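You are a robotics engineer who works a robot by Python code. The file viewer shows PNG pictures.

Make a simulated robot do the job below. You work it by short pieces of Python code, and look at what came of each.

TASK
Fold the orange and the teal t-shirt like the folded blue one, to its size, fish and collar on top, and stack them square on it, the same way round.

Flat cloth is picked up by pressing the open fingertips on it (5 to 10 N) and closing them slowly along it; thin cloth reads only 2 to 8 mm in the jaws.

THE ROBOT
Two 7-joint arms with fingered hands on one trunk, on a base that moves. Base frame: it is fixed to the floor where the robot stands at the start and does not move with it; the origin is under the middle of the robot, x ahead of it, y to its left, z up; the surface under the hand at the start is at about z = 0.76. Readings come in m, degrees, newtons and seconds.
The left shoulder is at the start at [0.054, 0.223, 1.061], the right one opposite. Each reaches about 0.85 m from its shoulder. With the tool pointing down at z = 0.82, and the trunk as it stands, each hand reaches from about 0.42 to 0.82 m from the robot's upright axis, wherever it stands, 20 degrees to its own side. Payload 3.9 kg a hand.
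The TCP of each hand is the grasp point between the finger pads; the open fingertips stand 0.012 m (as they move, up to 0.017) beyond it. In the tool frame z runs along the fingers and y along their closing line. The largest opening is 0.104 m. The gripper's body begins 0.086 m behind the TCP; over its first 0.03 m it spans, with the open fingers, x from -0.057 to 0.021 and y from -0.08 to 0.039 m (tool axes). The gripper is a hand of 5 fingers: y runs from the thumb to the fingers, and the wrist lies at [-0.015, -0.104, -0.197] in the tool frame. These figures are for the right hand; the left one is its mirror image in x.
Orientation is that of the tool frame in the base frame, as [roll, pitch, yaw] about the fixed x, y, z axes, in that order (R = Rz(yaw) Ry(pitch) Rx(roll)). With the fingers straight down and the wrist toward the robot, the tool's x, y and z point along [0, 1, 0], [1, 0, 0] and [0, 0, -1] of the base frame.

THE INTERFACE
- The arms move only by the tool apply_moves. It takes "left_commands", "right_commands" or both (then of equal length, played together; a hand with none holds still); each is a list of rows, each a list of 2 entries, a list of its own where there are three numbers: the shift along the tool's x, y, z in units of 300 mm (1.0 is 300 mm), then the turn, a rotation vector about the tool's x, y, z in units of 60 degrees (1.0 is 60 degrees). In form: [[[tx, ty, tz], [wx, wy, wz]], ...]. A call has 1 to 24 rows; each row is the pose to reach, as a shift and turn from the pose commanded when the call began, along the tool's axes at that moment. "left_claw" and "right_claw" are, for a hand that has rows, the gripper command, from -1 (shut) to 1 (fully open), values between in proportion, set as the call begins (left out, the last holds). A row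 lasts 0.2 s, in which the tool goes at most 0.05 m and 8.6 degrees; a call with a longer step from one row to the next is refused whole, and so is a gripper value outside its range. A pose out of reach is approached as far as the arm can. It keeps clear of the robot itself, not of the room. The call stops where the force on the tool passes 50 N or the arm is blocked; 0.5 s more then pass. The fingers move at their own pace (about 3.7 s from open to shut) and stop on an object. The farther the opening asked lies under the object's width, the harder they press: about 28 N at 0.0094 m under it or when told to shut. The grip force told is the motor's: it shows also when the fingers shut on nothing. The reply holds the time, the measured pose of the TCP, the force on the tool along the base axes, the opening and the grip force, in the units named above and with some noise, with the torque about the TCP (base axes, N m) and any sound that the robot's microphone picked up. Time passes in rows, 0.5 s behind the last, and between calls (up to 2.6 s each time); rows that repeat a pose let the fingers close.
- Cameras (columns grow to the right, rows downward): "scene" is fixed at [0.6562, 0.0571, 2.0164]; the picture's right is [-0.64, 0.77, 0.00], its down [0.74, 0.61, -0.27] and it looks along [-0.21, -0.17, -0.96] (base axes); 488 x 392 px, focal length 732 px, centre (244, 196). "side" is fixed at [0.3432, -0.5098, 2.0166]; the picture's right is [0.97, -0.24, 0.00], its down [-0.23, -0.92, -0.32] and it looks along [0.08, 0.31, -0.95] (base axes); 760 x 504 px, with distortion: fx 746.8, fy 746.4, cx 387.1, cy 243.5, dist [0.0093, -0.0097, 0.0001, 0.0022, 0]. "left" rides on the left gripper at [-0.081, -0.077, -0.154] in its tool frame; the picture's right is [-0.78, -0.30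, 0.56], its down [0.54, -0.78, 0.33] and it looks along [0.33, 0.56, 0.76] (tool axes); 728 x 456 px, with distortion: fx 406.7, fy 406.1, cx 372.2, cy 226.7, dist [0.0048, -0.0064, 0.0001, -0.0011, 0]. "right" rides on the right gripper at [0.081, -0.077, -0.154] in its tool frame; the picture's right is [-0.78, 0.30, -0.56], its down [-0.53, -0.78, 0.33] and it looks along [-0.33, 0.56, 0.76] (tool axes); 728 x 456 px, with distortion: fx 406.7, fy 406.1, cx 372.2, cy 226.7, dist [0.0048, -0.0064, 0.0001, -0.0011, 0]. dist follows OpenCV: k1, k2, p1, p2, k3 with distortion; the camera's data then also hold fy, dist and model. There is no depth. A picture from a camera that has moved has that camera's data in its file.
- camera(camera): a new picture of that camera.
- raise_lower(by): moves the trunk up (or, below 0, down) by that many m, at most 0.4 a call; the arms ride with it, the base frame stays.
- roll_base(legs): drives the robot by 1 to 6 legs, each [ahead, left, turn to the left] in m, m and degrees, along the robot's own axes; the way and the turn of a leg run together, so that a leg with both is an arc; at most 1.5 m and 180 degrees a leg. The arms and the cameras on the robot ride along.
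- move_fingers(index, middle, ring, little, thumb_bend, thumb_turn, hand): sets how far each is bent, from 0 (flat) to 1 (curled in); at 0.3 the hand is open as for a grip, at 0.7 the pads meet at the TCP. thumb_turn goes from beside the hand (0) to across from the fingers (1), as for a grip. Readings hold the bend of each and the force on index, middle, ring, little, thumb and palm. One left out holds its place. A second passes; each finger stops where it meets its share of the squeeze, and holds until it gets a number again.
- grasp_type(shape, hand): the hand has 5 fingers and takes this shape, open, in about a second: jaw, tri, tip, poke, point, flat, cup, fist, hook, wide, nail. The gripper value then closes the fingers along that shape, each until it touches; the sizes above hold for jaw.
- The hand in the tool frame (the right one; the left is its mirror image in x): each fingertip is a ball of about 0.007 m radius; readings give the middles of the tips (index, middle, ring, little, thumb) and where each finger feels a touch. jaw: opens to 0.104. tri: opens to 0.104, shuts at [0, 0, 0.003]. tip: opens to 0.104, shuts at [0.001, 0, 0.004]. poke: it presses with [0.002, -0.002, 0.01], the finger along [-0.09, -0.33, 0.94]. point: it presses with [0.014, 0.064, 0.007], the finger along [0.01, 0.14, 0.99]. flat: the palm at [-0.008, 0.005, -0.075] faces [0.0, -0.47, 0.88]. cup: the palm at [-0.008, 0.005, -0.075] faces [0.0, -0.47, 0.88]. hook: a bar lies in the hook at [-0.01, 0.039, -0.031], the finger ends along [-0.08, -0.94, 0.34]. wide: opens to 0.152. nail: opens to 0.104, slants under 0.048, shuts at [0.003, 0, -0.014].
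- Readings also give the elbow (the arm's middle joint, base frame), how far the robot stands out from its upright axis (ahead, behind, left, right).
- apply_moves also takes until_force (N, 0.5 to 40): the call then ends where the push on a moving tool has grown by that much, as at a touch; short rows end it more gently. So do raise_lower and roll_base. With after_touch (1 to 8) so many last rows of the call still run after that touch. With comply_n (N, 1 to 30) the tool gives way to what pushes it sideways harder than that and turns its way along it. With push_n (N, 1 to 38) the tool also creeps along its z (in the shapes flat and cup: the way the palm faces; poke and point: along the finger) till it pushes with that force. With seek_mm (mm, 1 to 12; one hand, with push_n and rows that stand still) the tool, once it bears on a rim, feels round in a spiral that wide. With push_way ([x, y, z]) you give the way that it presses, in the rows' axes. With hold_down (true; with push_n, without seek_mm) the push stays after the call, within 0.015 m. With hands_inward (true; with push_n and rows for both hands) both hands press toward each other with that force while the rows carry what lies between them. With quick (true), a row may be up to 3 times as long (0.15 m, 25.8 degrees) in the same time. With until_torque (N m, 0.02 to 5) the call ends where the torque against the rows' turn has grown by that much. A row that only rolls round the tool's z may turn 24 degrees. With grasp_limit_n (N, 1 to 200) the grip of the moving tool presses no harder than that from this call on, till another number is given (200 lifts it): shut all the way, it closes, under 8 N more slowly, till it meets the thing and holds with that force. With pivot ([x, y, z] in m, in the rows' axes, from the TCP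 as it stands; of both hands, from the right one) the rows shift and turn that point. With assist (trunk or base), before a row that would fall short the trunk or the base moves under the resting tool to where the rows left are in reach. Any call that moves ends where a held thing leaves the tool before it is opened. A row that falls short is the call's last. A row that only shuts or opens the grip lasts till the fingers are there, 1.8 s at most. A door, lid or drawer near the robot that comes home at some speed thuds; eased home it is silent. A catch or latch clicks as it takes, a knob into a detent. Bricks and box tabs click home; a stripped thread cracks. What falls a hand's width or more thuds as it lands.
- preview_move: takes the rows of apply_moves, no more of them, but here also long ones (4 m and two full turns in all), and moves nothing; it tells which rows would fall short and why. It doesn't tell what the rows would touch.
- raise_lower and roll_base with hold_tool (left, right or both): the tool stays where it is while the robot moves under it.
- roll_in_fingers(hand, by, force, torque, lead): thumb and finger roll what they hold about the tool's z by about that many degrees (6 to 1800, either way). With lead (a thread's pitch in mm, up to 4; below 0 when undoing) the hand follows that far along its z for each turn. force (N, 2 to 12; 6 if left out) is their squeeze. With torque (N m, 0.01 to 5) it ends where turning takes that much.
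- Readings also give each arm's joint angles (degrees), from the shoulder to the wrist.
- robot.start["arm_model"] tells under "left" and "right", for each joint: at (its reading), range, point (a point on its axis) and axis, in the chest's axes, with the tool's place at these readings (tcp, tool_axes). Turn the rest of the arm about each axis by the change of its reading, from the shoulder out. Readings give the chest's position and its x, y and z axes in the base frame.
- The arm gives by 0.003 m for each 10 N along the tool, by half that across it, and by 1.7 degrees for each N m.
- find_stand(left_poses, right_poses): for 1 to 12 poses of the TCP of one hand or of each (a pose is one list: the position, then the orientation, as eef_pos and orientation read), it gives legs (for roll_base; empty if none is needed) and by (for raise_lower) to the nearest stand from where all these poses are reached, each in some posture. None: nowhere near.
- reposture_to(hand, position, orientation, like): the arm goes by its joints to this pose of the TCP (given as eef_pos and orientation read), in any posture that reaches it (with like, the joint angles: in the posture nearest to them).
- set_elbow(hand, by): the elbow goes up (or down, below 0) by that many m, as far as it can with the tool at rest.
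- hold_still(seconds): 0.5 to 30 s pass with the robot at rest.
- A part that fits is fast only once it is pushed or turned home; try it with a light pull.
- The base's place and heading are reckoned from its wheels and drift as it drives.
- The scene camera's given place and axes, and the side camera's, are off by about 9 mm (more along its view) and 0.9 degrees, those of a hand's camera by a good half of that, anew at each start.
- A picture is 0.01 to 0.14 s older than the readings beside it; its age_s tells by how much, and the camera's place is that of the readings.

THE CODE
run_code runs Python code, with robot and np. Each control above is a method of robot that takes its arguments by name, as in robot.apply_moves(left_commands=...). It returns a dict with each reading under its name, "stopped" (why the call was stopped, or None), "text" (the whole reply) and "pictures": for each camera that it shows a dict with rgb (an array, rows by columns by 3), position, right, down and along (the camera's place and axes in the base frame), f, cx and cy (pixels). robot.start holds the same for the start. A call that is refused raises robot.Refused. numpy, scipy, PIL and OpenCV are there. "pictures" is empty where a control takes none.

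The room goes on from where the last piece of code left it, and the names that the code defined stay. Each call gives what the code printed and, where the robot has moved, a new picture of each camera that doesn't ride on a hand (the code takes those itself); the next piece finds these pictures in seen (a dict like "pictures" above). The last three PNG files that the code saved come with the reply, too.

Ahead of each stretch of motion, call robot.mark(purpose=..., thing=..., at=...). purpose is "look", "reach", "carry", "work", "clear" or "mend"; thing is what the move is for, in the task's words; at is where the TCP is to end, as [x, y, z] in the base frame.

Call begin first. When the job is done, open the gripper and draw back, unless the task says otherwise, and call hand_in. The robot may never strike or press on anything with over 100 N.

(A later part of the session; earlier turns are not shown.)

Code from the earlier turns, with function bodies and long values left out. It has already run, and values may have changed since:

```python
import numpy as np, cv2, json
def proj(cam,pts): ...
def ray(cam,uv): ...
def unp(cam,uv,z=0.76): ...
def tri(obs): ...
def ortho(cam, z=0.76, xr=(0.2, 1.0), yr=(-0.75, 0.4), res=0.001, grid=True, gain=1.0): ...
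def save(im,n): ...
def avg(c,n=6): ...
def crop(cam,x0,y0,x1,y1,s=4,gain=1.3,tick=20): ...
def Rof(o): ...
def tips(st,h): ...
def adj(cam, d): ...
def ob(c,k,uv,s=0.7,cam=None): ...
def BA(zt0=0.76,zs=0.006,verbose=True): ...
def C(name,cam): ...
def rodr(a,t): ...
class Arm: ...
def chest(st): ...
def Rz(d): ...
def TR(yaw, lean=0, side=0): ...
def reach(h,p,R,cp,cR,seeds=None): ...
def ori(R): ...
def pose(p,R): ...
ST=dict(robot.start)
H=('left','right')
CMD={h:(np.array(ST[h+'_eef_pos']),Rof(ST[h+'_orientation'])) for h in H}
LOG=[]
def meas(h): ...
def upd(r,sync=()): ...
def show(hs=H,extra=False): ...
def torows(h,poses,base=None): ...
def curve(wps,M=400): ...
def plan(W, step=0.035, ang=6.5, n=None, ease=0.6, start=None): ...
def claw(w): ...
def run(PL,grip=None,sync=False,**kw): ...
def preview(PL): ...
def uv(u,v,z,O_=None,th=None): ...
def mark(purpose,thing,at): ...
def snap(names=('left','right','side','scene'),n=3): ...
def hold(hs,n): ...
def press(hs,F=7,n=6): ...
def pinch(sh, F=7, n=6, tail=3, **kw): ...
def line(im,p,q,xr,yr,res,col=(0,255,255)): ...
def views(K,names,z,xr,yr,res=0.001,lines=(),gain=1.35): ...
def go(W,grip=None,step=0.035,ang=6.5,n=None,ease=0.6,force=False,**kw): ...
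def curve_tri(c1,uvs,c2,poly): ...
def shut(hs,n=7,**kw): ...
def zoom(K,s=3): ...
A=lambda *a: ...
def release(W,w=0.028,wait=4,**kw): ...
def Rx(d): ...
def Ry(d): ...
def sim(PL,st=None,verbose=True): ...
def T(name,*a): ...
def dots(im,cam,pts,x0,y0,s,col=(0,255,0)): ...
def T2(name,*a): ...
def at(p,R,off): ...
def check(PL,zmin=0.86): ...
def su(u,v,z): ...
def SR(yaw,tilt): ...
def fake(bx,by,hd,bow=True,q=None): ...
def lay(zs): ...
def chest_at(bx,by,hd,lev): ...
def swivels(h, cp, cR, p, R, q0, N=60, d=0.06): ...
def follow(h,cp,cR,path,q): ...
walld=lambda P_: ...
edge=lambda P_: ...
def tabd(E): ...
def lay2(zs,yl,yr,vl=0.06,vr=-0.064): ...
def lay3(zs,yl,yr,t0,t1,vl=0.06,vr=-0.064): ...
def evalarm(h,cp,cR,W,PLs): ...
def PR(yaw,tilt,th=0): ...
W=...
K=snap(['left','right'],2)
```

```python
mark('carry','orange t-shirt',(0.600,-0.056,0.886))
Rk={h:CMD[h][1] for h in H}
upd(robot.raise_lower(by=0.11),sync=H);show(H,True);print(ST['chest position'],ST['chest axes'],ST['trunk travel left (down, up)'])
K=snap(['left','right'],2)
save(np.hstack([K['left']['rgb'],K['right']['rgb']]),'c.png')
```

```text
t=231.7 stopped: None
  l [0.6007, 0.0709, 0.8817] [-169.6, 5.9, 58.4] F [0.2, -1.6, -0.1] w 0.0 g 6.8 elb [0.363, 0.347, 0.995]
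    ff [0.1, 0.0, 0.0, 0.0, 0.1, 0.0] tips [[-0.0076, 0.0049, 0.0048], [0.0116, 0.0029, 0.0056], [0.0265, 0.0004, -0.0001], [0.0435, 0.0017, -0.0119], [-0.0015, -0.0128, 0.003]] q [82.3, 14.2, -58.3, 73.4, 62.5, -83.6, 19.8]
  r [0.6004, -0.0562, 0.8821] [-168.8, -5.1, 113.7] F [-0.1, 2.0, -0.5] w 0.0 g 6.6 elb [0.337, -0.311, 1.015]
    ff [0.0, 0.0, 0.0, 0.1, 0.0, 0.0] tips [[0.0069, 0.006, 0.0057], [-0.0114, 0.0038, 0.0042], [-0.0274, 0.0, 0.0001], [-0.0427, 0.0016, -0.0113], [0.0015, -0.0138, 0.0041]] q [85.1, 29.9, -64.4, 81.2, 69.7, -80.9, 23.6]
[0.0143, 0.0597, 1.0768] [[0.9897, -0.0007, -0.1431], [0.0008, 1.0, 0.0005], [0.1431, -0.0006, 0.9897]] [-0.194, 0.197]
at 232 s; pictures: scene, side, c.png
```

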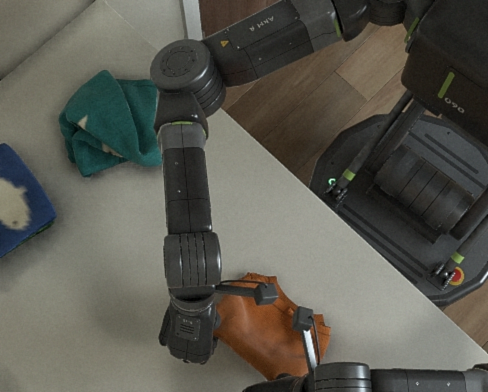

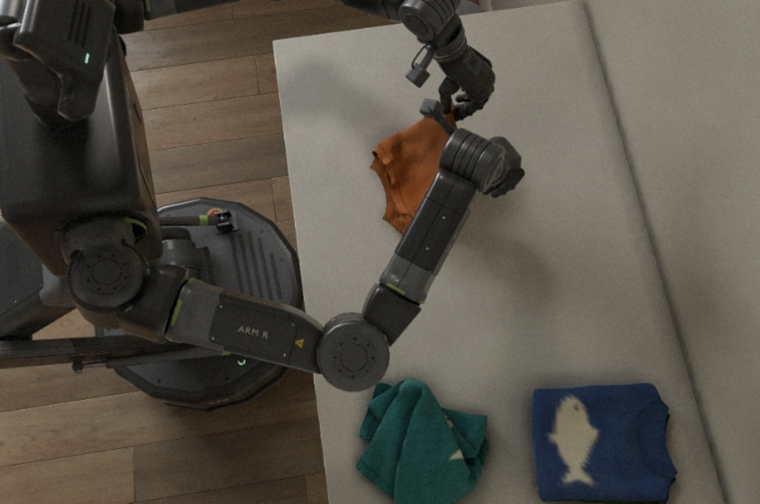

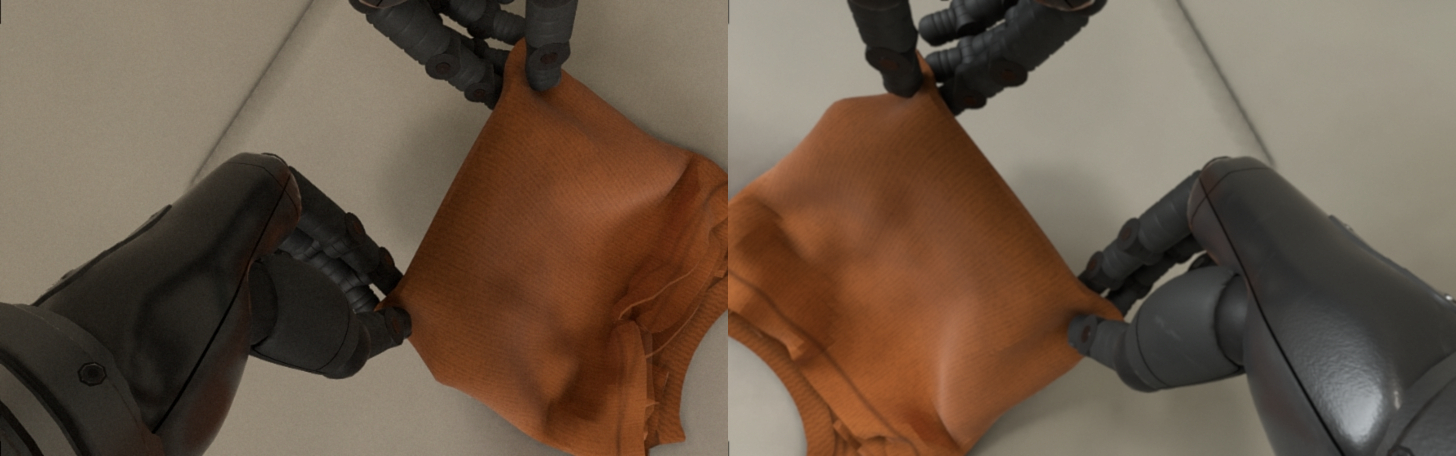

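```python
for h in H: CMD[h]=(meas(h)[0],Rk[h])
def relchest():
    bx,by,hd=ST['robot x, y, heading'];cp,cR=chest(ST);return Rz(-hd)@(cp-A(bx,by,0)),Rz(-hd)@cR
def tocur(p,R,stand):
    bx,by,hd=ST['robot x, y, heading'];M=Rz(hd-stand[2])
    return A(bx,by,0)+M@(p-A(stand[0],stand[1],0)),M@R
def lay4(zs,yl,yr,t0,t1,hw=0.0635):
    k=[(0.10,0.275,t0-8),(0.205,0.25,t0),(0.185,0.19,t0),(0.11,0.115,(t0+t1)/2),(0.014,0.018,t1),(-0.02,0.02,t1),(-0.03,0.07,t1)]
    return {'left':[(su(u,hw,zs+z),SR(yl,t)) for u,z,t in k],'right':[(su(u,-hw,zs+z),SR(yr,t)) for u,z,t in k]}
c0,cR0=relchest();cpn,cRn=chest(ST)
out=[]
for (ta,tb) in[(45,25),(50,30)]:
 for yl,yr in[(-36,16)]:
  W=lay4(0.80,yl,yr,ta,tb);PLs=plan({h:W[h][1:] for h in W},start={h:W[h][0] for h in W},n=18)
  for by in(-0.07,-0.10,-0.13,-0.16):
    for hd in(-22,-26,-30,-34):
        stand=(0.291+0.088*by-0.217,by,hd);cp=A(stand[0],by,0)+Rz(hd)@c0;cR=Rz(hd)@cR0
        PL0=plan({h:[tocur(*W[h][0],stand)] for h in H},n=10)
        o=sim(PL0,verbose=False)
        E,Wr,er,Q=follow('left',cp,cR,PLs['left'],np.radians(o['left'][2][-1]))
        if er>0.002: continue
        ql=Q[:,3].min()
        q0=np.radians(o['right'][2][-1]);sw=swivels('right',cp,cR,*W['right'][0],q0,d=0.2,N=14);best=None
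        for q,e in sw:
            E,Wr,er,Q=follow('right',cp,cR,PLs['right'],q)
            if er>0.002: continue
            E=np.vstack([e,E]);sc=min(walld(E).min()-0.085,tabd(E).min()-0.065)
            if best is None or sc>best[0]: best=(sc,np.round(sw[0][1],2),np.round(e,2),np.round(E[-4],2),round(Q[:,3].min()),np.round([Q[:,5].min(),Q[:,5].max()]),np.round(np.degrees(q)))
        if best: out.append((best[0],ta,tb,yl,yr,np.round(stand,3),round(ql),*best[1:]))
out.sort(key=lambda t:-t[0])
for t in out[:20]: print('%.3f'%t[0],*t[1:])
```

```text
0.061 50 30 -36 16 [  0.068  -0.07  -30.   ] 43 [ 0.18 -0.56  1.04] [ 0.23 -0.51  0.98] [ 0.1  -0.49  0.83] 15 [-57. -27.] [ 77.  14. -22.  68.  45. -52. -19.]
0.053 45 25 -36 16 [  0.063  -0.13  -34.   ] 65 [ 0.19 -0.59  1.05] [ 0.24 -0.52  0.98] [ 0.12 -0.49  0.81] 9 [-70. -26.] [ 79.   1. -19.  67.  34. -60. -16.]
0.052 50 30 -36 16 [  0.063  -0.13  -34.   ] 68 [ 0.19 -0.6   1.04] [ 0.23 -0.52  0.96] [ 0.11 -0.48  0.8 ] 24 [-64. -25.] [ 75.   2. -20.  71.  34. -56. -16.]
0.052 50 30 -36 16 [  0.068  -0.07  -26.   ] 32 [ 0.19 -0.57  1.03] [ 0.24 -0.5   0.96] [ 0.11 -0.47  0.81] 34 [-61. -31.] [ 74.  16. -14.  73.  41. -57. -20.]
0.051 45 25 -36 16 [  0.065  -0.1   -30.   ] 50 [ 0.2  -0.58  1.05] [ 0.25 -0.51  0.98] [ 0.12 -0.48  0.82] 23 [-69. -32.] [ 78.   8. -17.  69.  37. -62. -18.]
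0.051 50 30 -36 16 [  0.065  -0.1   -30.   ] 54 [ 0.19 -0.59  1.03] [ 0.24 -0.51  0.96] [ 0.11 -0.48  0.81] 30 [-63. -28.] [ 75.   9. -17.  72.  37. -57. -18.]
0.051 45 25 -36 16 [  0.068  -0.07  -26.   ] 26 [ 0.2  -0.57  1.04] [ 0.25 -0.5   0.97] [ 0.12 -0.48  0.82] 28 [-68. -35.] [ 77.  15. -14.  70.  40. -63. -20.]
0.048 50 30 -36 16 [  0.068  -0.07  -22.   ] 12 [ 0.19 -0.58  1.03] [ 0.25 -0.51  0.95] [ 0.1  -0.49  0.81] 44 [-60. -33.] [ 71.  22. -13.  78.  42. -59. -17.]
0.047 45 25 -36 16 [  0.065  -0.1   -26.   ] 42 [ 0.2  -0.59  1.04] [ 0.25 -0.52  0.97] [ 0.12 -0.5   0.82] 37 [-68. -36.] [ 76.  13. -16.  74.  37. -64. -15.]
0.046 50 30 -36 16 [  0.065  -0.1   -26.   ] 46 [ 0.19 -0.6   1.03] [ 0.24 -0.52  0.95] [ 0.1  -0.49  0.81] 42 [-62. -30.] [ 72.  15. -16.  77.  37. -58. -15.]
0.044 45 25 -36 16 [  0.063  -0.13  -30.   ] 59 [ 0.2  -0.61  1.05] [ 0.25 -0.53  0.97] [ 0.12 -0.5   0.81] 33 [-70. -33.] [ 77.   6. -19.  72.  34. -63. -13.]
0.042 50 30 -36 16 [  0.063  -0.13  -30.   ] 62 [ 0.19 -0.61  1.03] [ 0.24 -0.53  0.95] [ 0.11 -0.5   0.8 ] 38 [-64. -28.] [ 74.   7. -19.  76.  33. -58. -13.]
0.039 45 25 -36 16 [  0.06  -0.16 -34.  ] 72 [ 0.2  -0.62  1.05] [ 0.25 -0.52  0.97] [ 0.13 -0.48  0.8 ] 26 [-73. -30.] [ 76.  -6. -14.  70.  26. -64. -17.]
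0.039 50 30 -36 16 [  0.06  -0.16 -34.  ] 74 [ 0.19 -0.62  1.04] [ 0.25 -0.52  0.95] [ 0.12 -0.47  0.79] 32 [-67. -27.] [ 73.  -5. -15.  74.  26. -59. -17.]
0.038 50 30 -36 16 [  0.065  -0.1   -22.   ] 36 [ 0.19 -0.61  1.03] [ 0.25 -0.53  0.94] [ 0.1  -0.51  0.81] 50 [-61. -32.] [ 70.  20. -15.  82.  38. -60. -13.]
0.035 45 25 -36 16 [  0.065  -0.1   -22.   ] 30 [ 0.2  -0.6   1.04] [ 0.26 -0.53  0.96] [ 0.12 -0.51  0.82] 47 [-68. -38.] [ 74.  19. -15.  79.  38. -65. -13.]
0.032 50 30 -36 16 [  0.06  -0.16 -30.  ] 69 [ 0.19 -0.63  1.03] [ 0.25 -0.53  0.94] [ 0.12 -0.49  0.79] 43 [-68. -30.] [ 71.   0. -14.  79.  26. -61. -15.]
0.032 45 25 -36 16 [  0.06  -0.16 -30.  ] 66 [ 0.2  -0.63  1.05] [ 0.26 -0.53  0.96] [ 0.13 -0.49  0.8 ] 39 [-74. -36.] [ 74.  -1. -14.  75.  26. -66. -14.]
0.031 50 30 -36 16 [  0.063  -0.13  -26.   ] 55 [ 0.19 -0.62  1.03] [ 0.25 -0.54  0.95] [ 0.1  -0.51  0.8 ] 47 [-63. -31.] [ 72.  13. -18.  81.  34. -59. -11.]
0.030 45 25 -36 16 [  0.063  -0.13  -26.   ] 52 [ 0.2  -0.62  1.04] [ 0.26 -0.54  0.96] [ 0.12 -0.52  0.81] 44 [-69. -36.] [ 75.  12. -18.  77.  34. -65. -11.]
at 232 s; pictures: none, as the robot has not moved
```

```python
STAND=(0.066,-0.10,-28)
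WL=lay4(0.80,-36,16,50,30)
Wc={h:tocur(*WL[h][0],STAND) for h in H}
print({h:np.round(Wc[h][0],3) for h in H})
mid={'left':(A(0.612,0.072,0.99),PR(-33,14,3)),'right':(A(0.619,-0.055,0.99),PR(22,14,3))}
W={h:[mid[h],Wc[h]] for h in H}
PL=plan(W,step=0.025,ang=5);check(PL)
print(np.round([np.linalg.norm(a[0]-b[0]) for a,b in zip(PL['left'],PL['right'])],4))
mark('carry','orange t-shirt',Wc['right'][0])
go(W,step=0.025,ang=5);show(H,True)
K=snap(['left','right','side','scene'],2)
save(np.hstack([K['left']['rgb'],K['right']['rgb']]),'c.png')
```

```text
{'left': array([0.72 , 0.056, 1.075]), 'right': array([ 0.754, -0.067,  1.075])}
left elbow min z 0.995 min y 0.322 end [0.378 0.322 1.061] wrist end [0.572 0.071 1.156] minz 1.051 q [ 95.  10. -66.  76.  19. -68.  34.] err 0.0002
right elbow min z 1.016 min y -0.347 end [ 0.339 -0.318  1.037] wrist end [ 0.618 -0.139  1.146] minz 1.052 q [ 89.  31. -57.  75.  54. -38.   8.] err 0.0000
[0.1271 0.1271 0.127  0.127  0.127  0.1271 0.1272 0.1272 0.127  0.1268 0.1267 0.1266 0.1266 0.1267 0.1269 0.127 ]
t=235.9 stopped: None
  l [0.7195, 0.0544, 1.0764] [143.9, -23.2, 76.8] F [0.6, -1.9, 0.1] w 0.0 g 7.6 elb [0.376, 0.321, 1.061]
    ff [0.0, 0.0, 0.0, 0.0, 0.0, 0.1] tips [[-0.0076, 0.0049, 0.0048], [0.0116, 0.0029, 0.0056], [0.0265, 0.0004, -0.0001], [0.0435, 0.0017, -0.0119], [-0.001, -0.0122, 0.0029]] q [94.6, 9.9, -65.1, 76.9, 19.0, -68.3, 33.2]
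  r [0.7537, -0.0668, 1.0762] [139.2, 10.4, 117.6] F [-0.9, 1.1, -0.5] w 0.0 g 6.4 elb [0.337, -0.317, 1.036]
    ff [0.0, 0.0, 0.0, 0.0, 0.1, 0.0] tips [[0.0069, 0.006, 0.0057], [-0.0125, 0.0053, 0.0051], [-0.0274, 0.0, 0.0001], [-0.0427, 0.0016, -0.0113], [0.0008, -0.0133, 0.0042]] q [88.8, 30.9, -56.1, 75.2, 53.5, -39.4, 7.6]
at 237 s; pictures: scene, side, c.png
```

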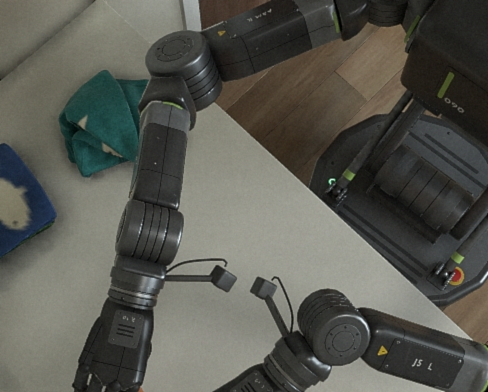

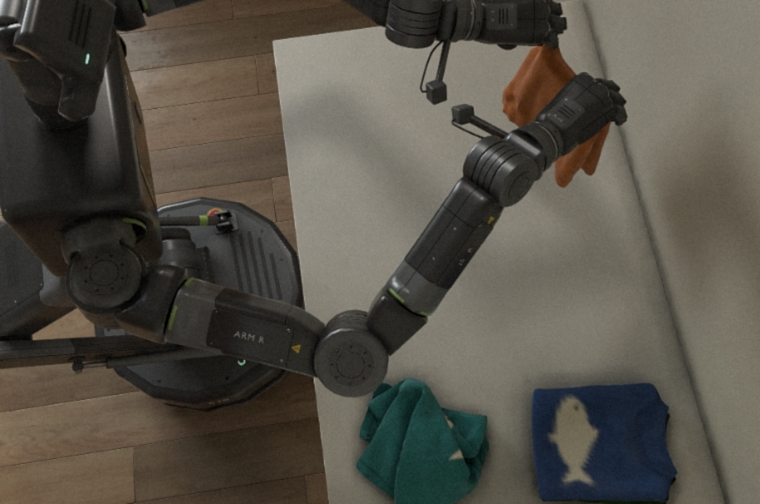

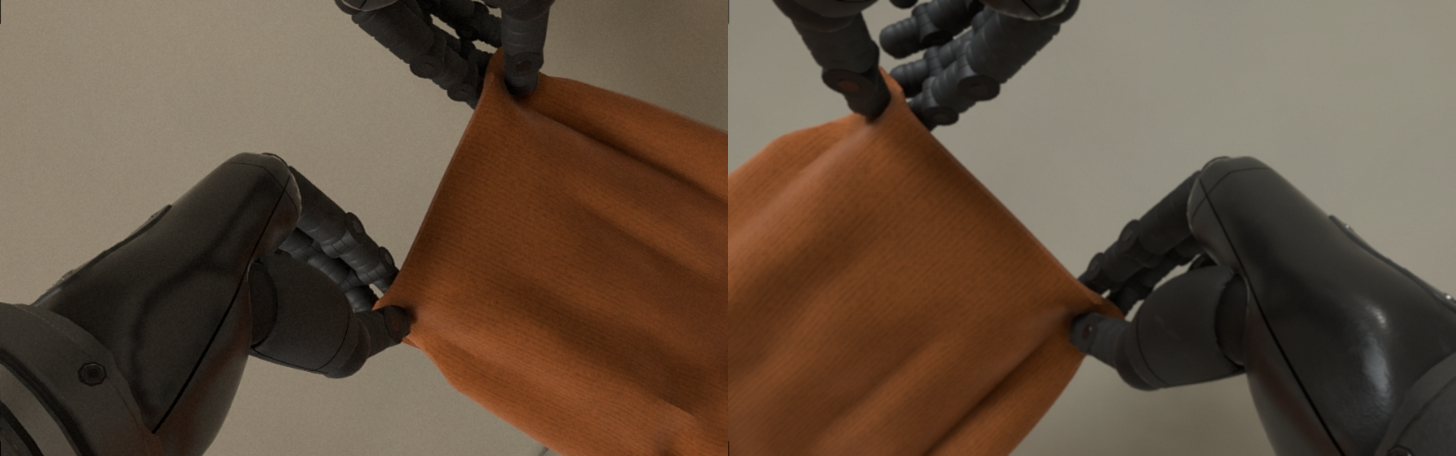

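```python
def leg(stand):
    bx,by,hd=ST['robot x, y, heading'];th=stand[2]-hd
    d=Rz(-hd)@A(stand[0]-bx,stand[1]-by,0);k=1 if abs(th)<0.1 else np.radians(th/2)/np.sin(np.radians(th/2))
    v=Rz(-th/2)@d*k;return [float(v[0]),float(v[1]),float(th)]
print(leg(STAND))
mark('carry','orange t-shirt',WL['right'][0][0])
upd(robot.set_elbow(hand='right',by=-0.08));show(H,True)
```

```text
[0.10302307836549869, -0.14155970325643694, -28.1]
t=238.5 stopped: None
  l [0.7196, 0.0546, 1.0769] [143.9, -23.2, 76.8] F [0.6, -2.0, 0.2] w 0.0 g 6.7 elb [0.376, 0.321, 1.061]
    ff [0.0, 0.1, 0.1, 0.1, 0.0, 0.0] tips [[-0.0076, 0.0049, 0.0048], [0.0116, 0.0029, 0.0056], [0.0265, 0.0004, -0.0001], [0.0435, 0.0017, -0.0119], [-0.001, -0.0122, 0.0029]] q [94.5, 9.9, -65.1, 76.8, 18.9, -68.2, 33.2]
  r [0.7535, -0.0669, 1.0759] [139.2, 10.5, 117.6] F [-0.9, 1.2, -0.3] w 0.0 g 7.2 elb [0.35, -0.231, 0.959]
    ff [0.0, 0.0, 0.0, 0.1, 0.0, 0.1] tips [[0.0069, 0.006, 0.0057], [-0.0125, 0.0053, 0.0051], [-0.0274, 0.0, 0.0001], [-0.0427, 0.0016, -0.0113], [0.0008, -0.0133, 0.0042]] q [73.9, 13.0, -18.8, 75.3, 38.4, -57.1, -15.0]
at 239 s; pictures: scene, side
```

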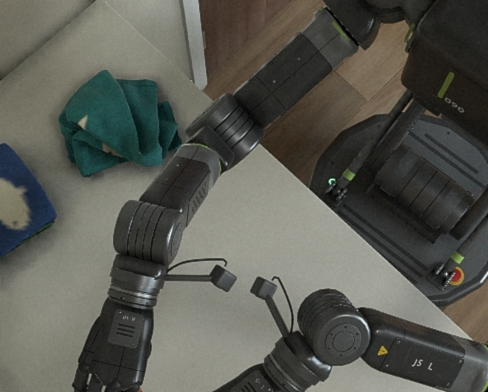

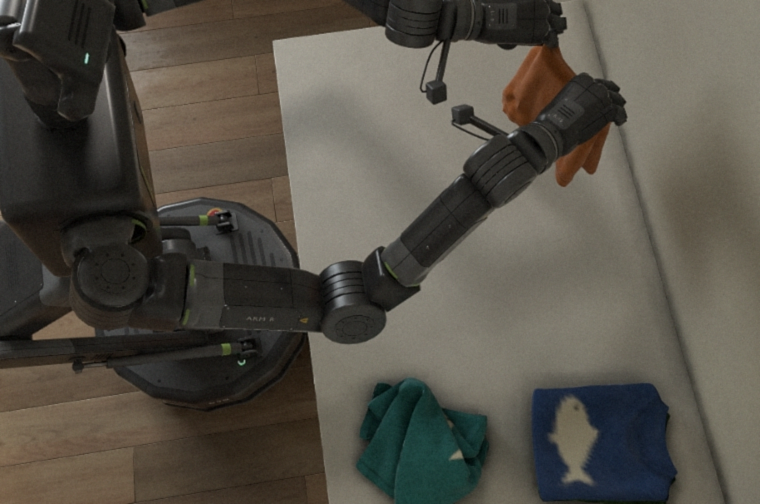

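```python
upd(robot.roll_base(legs=[leg(STAND)]),sync=H);show(H,True);print(ST['robot x, y, heading'],ST['chest position'])
K=snap(['left','right','side','scene'],3)
save(np.hstack([K['left']['rgb'],K['right']['rgb']]),'c.png')
```

```text
t=241.2 stopped: None
  l [0.6983, -0.4447, 1.0762] [144.0, -23.3, 48.7] F [-0.1, -1.9, 0.3] w 0.0 g 6.9 elb [0.52, -0.047, 1.061]
    ff [0.1, 0.1, 0.1, 0.1, 0.0, 0.0] tips [[-0.0069, 0.005, 0.0044], [0.0108, 0.0027, 0.0044], [0.0265, 0.0004, -0.0001], [0.0435, 0.0017, -0.0119], [-0.0012, -0.0118, 0.0032]] q [94.5, 9.8, -65.2, 76.7, 18.9, -68.2, 33.2]
  r [0.6712, -0.5677, 1.0755] [139.2, 10.5, 89.5] F [0.0, 1.5, -0.3] w 0.0 g 6.9 elb [0.238, -0.522, 0.959]
    ff [0.0, 0.1, 0.1, 0.0, 0.0, 0.0] tips [[0.0069, 0.006, 0.0057], [-0.0125, 0.0053, 0.0051], [-0.0274, 0.0, 0.0001], [-0.0427, 0.0016, -0.0113], [0.0008, -0.0133, 0.0042]] q [74.0, 13.1, -18.8, 75.3, 38.4, -57.0, -15.0]
[0.0672, -0.0968, -28.2] [0.0773, -0.1085, 1.0773]
at 243 s; pictures: scene, side, c.png
```

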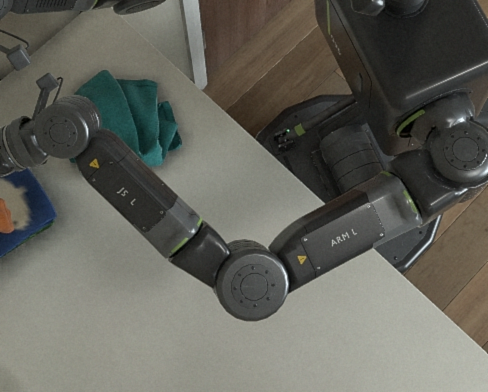

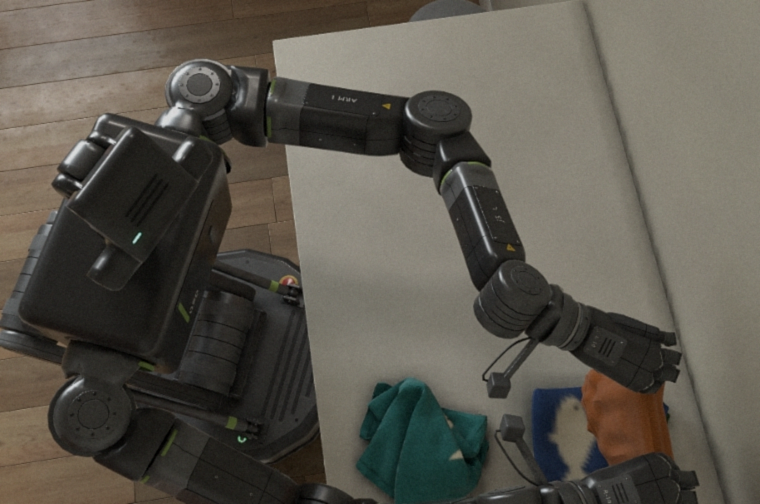

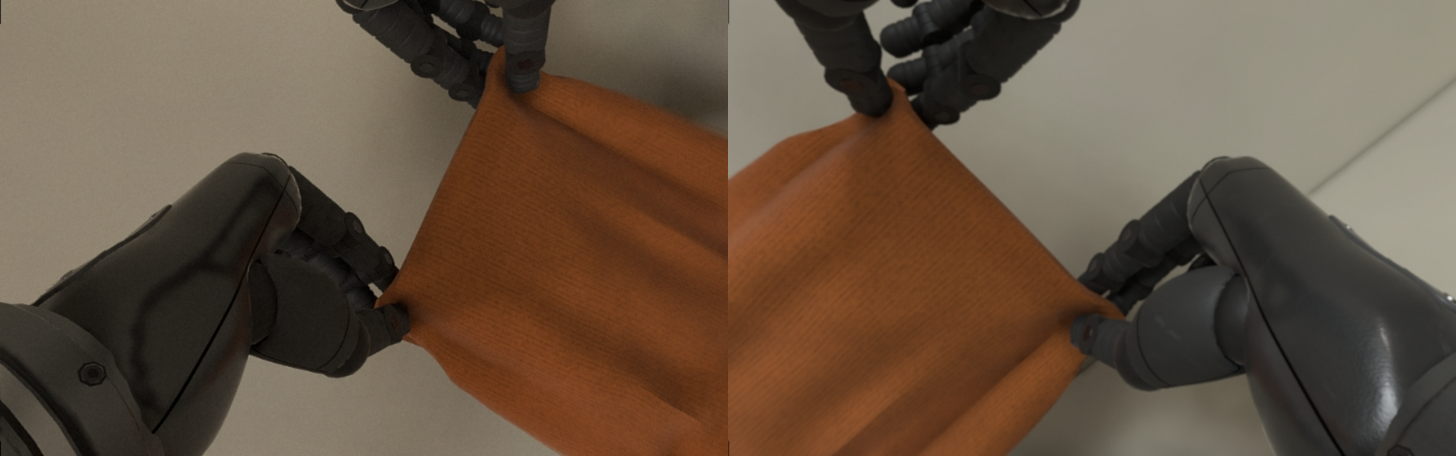

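```python
def campos(h,st): 
    return np.array(st[h+'_eef_pos'])+Rof(st[h+'_orientation'])@A(-0.081 if h=='left' else 0.081,-0.077,-0.154)
prev=[L for L in LOG if abs(L['time_s']-238.5)<0.2][-1]
for nm,st in(('before',prev),('after',ST)):
    print(nm,[np.round(proj(K[c],campos(h,st))[0],1) for c in('side','scene') for h in H])
im=crop(K['side'],460,330,740,504,s=5,gain=1.6)
for h in H:
    for p in list(tips(ST,h))+[campos(h,ST)]:
        u,v=proj(K['side'],p)[0];cv2.circle(im,(int((u-460+.5)*5),int((v-330+.5)*5)),4,(0,255,0),1)
for u_,v_ in[(0,0.087),(0,-0.087),(0.2,0.087),(0.2,-0.087)]:
    u,v=proj(K['side'],su(u_,v_,0.795))[0];cv2.circle(im,(int((u-460+.5)*5),int((v-330+.5)*5)),5,(255,0,255),1)
save(im,'a.png')
im=crop(K['scene'],0,30,140,270,s=4,gain=1.6)
for h in H:
    u,v=proj(K['scene'],campos(h,ST))[0];cv2.circle(im,(int((u+.5)*4),int((v-30+.5)*4)),4,(0,255,0),1)
save(im,'b.png')
```

```text
before [array([446.8,  88.3]), array([473.4, 110.7]), array([255.6, 303.1]), array([214.6, 292.9])]
after [array([511.3, 389.6]), array([525. , 432.3]), array([35.9, 89.5]), array([ 7.1, 64.1])]
at 243 s; pictures: a.png, b.png
```

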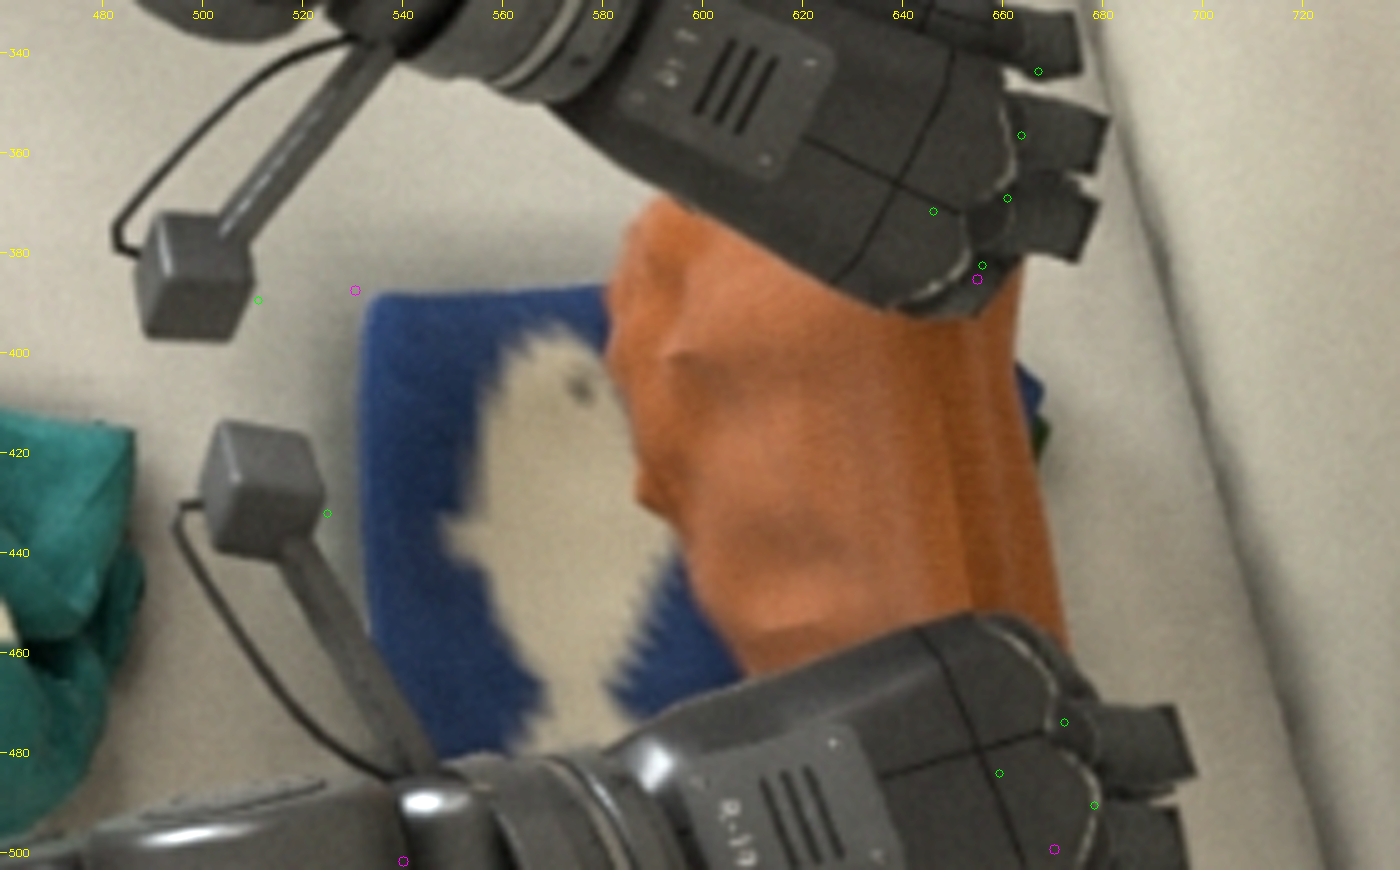

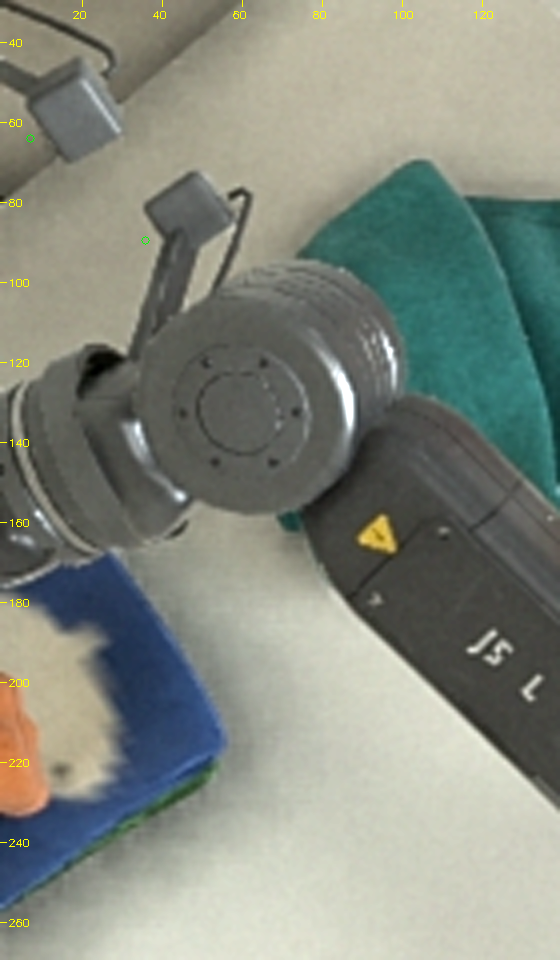

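```python
zs=0.80
def layW(k,zs,yl=-36,yr=16,hw=0.062,dv=-0.003,du=0.0):
    return {'left':[(su(u+du,hw+dv,zs+z),SR(yl,t)) for u,z,t in k],'right':[(su(u+du,-hw+dv,zs+z),SR(yr,t)) for u,z,t in k]}
k1=[(0.18,0.272,48),(0.216,0.24,50),(0.207,0.205,50),(0.165,0.18,48),(0.11,0.145,44)]
k2=[(0.055,0.095,38),(0.022,0.048,34),(0.013,0.024,33),(-0.02,0.03,33),(-0.03,0.07,33)]
PL=plan(layW(k1+k2,zs),step=0.02);o=check(PL)
for h in H:
    E,Wr,Q=o[h];print(h,'wall',walld(E).min().round(3),walld(Wr).min().round(3),'tab',tabd(E).min().round(3),'q4min',Q[:,3].min().round(),'q6',Q[:,5].min().round(),Q[:,5].max().round())
print(preview(PL)['text'][:700])
```

```text
left elbow min z 0.909 min y -0.089 end [ 0.493 -0.024  0.924] wrist end [ 0.461 -0.339  0.972] minz 0.926 q [ 70.  11. -72.  99.   2. -81.  48.] err 0.0002
right elbow min z 0.806 min y -0.522 end [ 0.101 -0.502  0.814] wrist end [ 0.402 -0.543  0.963] minz 0.918 q [ 38.  21. -13. 105.  36. -58. -13.] err 0.0002
left wall 0.593 0.311 tab 0.149 q4min 45.0 q6 -81.0 -39.0
right wall 0.137 0.101 tab 0.118 q4min 29.0 q6 -58.0 -26.0
every row is in reach
left fingertips at the last pose, as now bent (base frame): [[0.571, -0.428, 0.867], [0.581, -0.413, 0.871], [0.588, -0.4, 0.879], [0.593, -0.389, 0.895], [0.565, -0.412, 0.863]]
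right fingertips at the last pose, as now bent (base frame): [[0.55, -0.532, 0.869], [0.55, -0.551, 0.871], [0.543, -0.567, 0.875], [0.539, -0.579, 0.888], [0.534, -0.541, 0.861]]
at 243 s; pictures: scene, side
```

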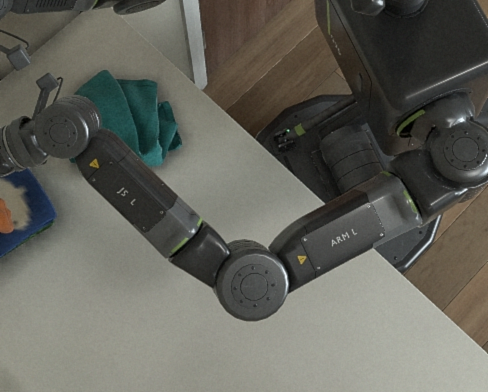

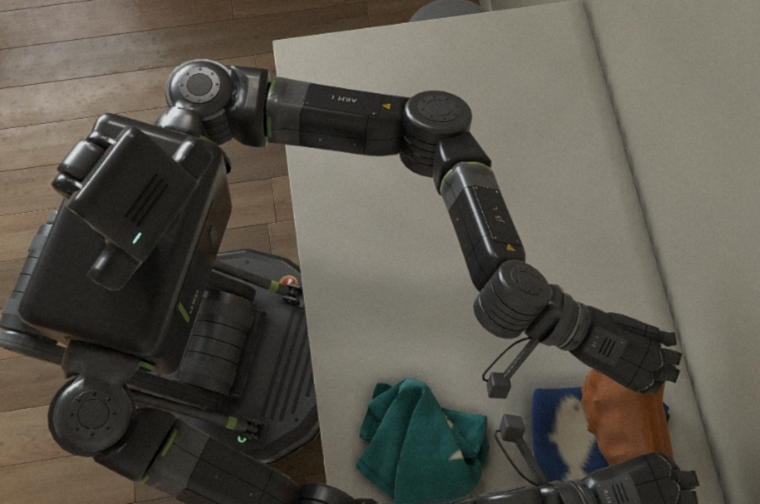

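```python
W=layW(k1[:2],zs)
mark('carry','orange t-shirt',W['right'][-1][0])
go(W,step=0.02,grasp_limit_n=8);show(H,True)
K=snap(['left','right','side'],1)
save(np.hstack([K['left']['rgb'],K['right']['rgb']]),'c.png')
save(crop(K['side'],500,330,760,504,s=5,gain=1.6),'a.png')
```

```text
t=246.2 stopped: None
  l [0.81, -0.4729, 1.041] [136.1, -26.6, 52.3] F [-0.1, -1.1, 0.2] w 0.0 g 7.7 elb [0.5, -0.087, 1.052]
    ff [0.0, 0.0, 0.1, 0.1, 0.0, 0.1] tips [[-0.0076, 0.0054, 0.0051], [0.0107, 0.0009, 0.004], [0.0265, 0.0004, -0.0001], [0.0435, 0.0017, -0.0119], [-0.0015, -0.0101, 0.0026]] q [92.9, 2.1, -66.1, 45.7, 8.9, -40.2, 32.0]
  r [0.7829, -0.5926, 1.0412] [131.4, 12.3, 87.9] F [-0.4, 0.6, -0.4] w 0.0 g 8.1 elb [0.287, -0.481, 1.027]
    ff [0.1, 0.0, 0.0, 0.0, 0.1, 0.0] tips [[0.0069, 0.006, 0.0057], [-0.0125, 0.0053, 0.0051], [-0.0274, 0.0, 0.0001], [-0.0427, 0.0016, -0.0113], [-0.0005, -0.0129, 0.0044]] q [86.7, 2.7, -21.2, 30.7, 60.7, -26.8, -48.9]
at 247 s; pictures: scene, side, c.png, a.png
```

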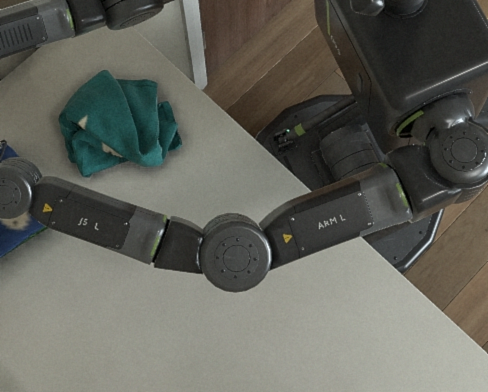

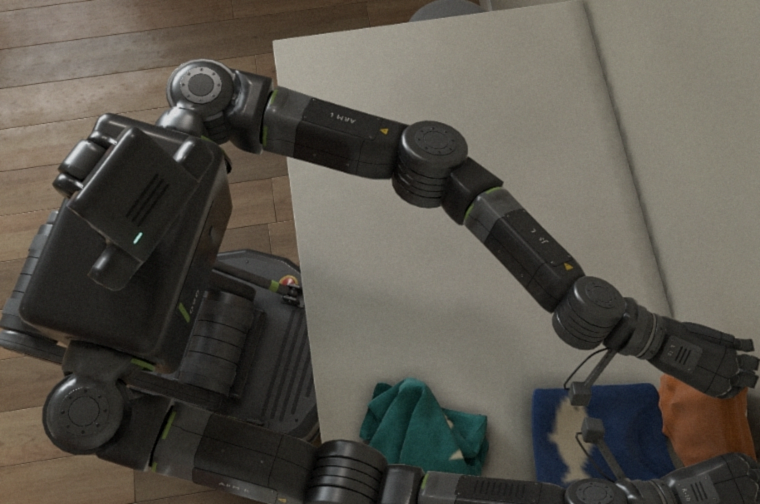

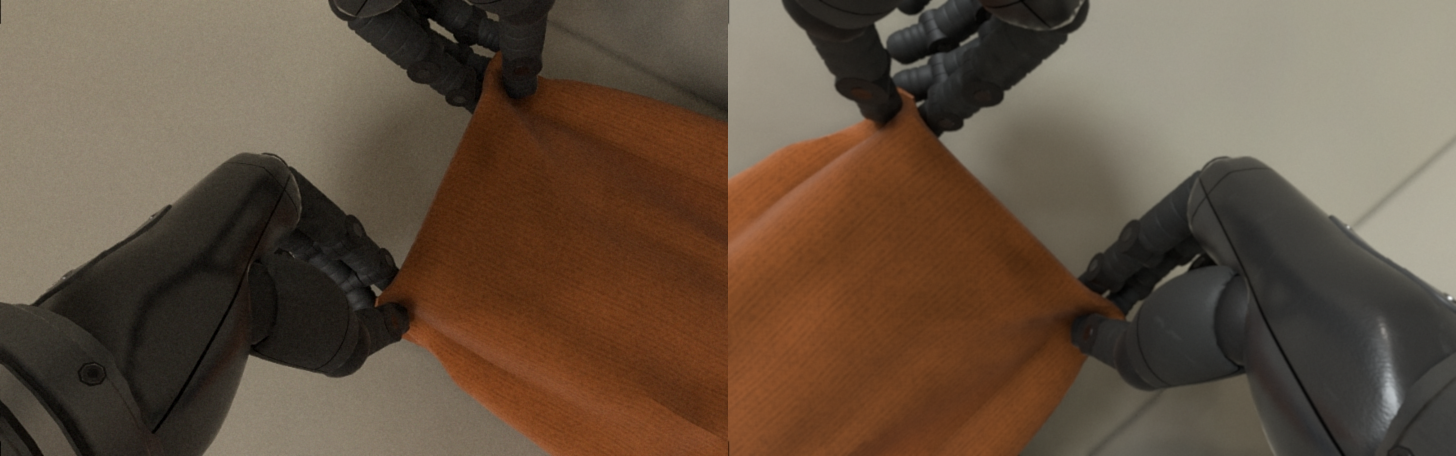

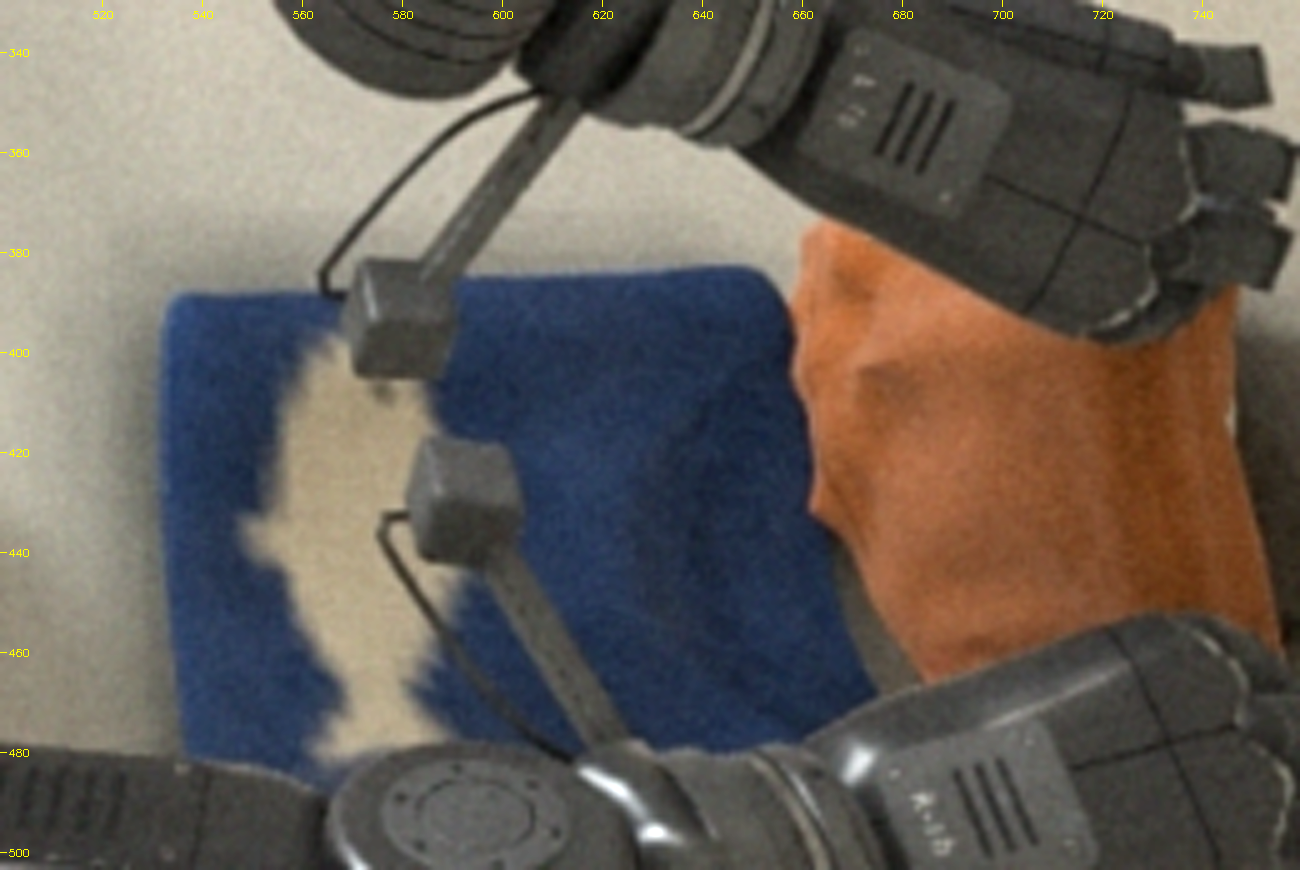

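```python
W=layW([(0.208,0.203,50),(0.168,0.175,48),(0.112,0.14,44),(0.058,0.093,38),(0.034,0.06,35)],zs)
mark('carry','orange t-shirt',W['right'][-1][0])
go(W,step=0.02);show(H,True)
K=snap(['left','right','side'],1)
save(np.hstack([K['left']['rgb'],K['right']['rgb']]),'c.png')
save(crop(K['side'],480,330,740,504,s=5,gain=1.6),'a.png')
```

```text
t=251.3 stopped: None
  l [0.6317, -0.4329, 0.8607] [150.6, -19.8, 46.5] F [0.1, -0.8, 0.2] w 0.0 g 8.0 elb [0.495, -0.023, 0.932]
    ff [0.0, 0.0, 0.0, 0.0, 0.0, 0.1] tips [[-0.0076, 0.0054, 0.0051], [0.0107, 0.0009, 0.004], [0.0265, 0.0004, -0.0001], [0.0435, 0.0017, -0.0119], [-0.0015, -0.0101, 0.0026]] q [71.2, 11.7, -70.9, 88.0, 1.7, -69.3, 46.7]
  r [0.6055, -0.5532, 0.8605] [145.9, 9.0, 90.5] F [-0.7, 0.8, -0.1] w 0.0 g 8.1 elb [0.135, -0.512, 0.84]
    ff [0.0, 0.0, 0.0, 0.1, 0.0, 0.1] tips [[0.0078, 0.0052, 0.0059], [-0.0125, 0.0053, 0.0051], [-0.0274, 0.0, 0.0001], [-0.0427, 0.0016, -0.0113], [-0.0005, -0.0129, 0.0044]] q [45.9, 20.4, -20.8, 89.8, 36.9, -47.0, -13.6]
at 252 s; pictures: scene, side, c.png, a.png
```

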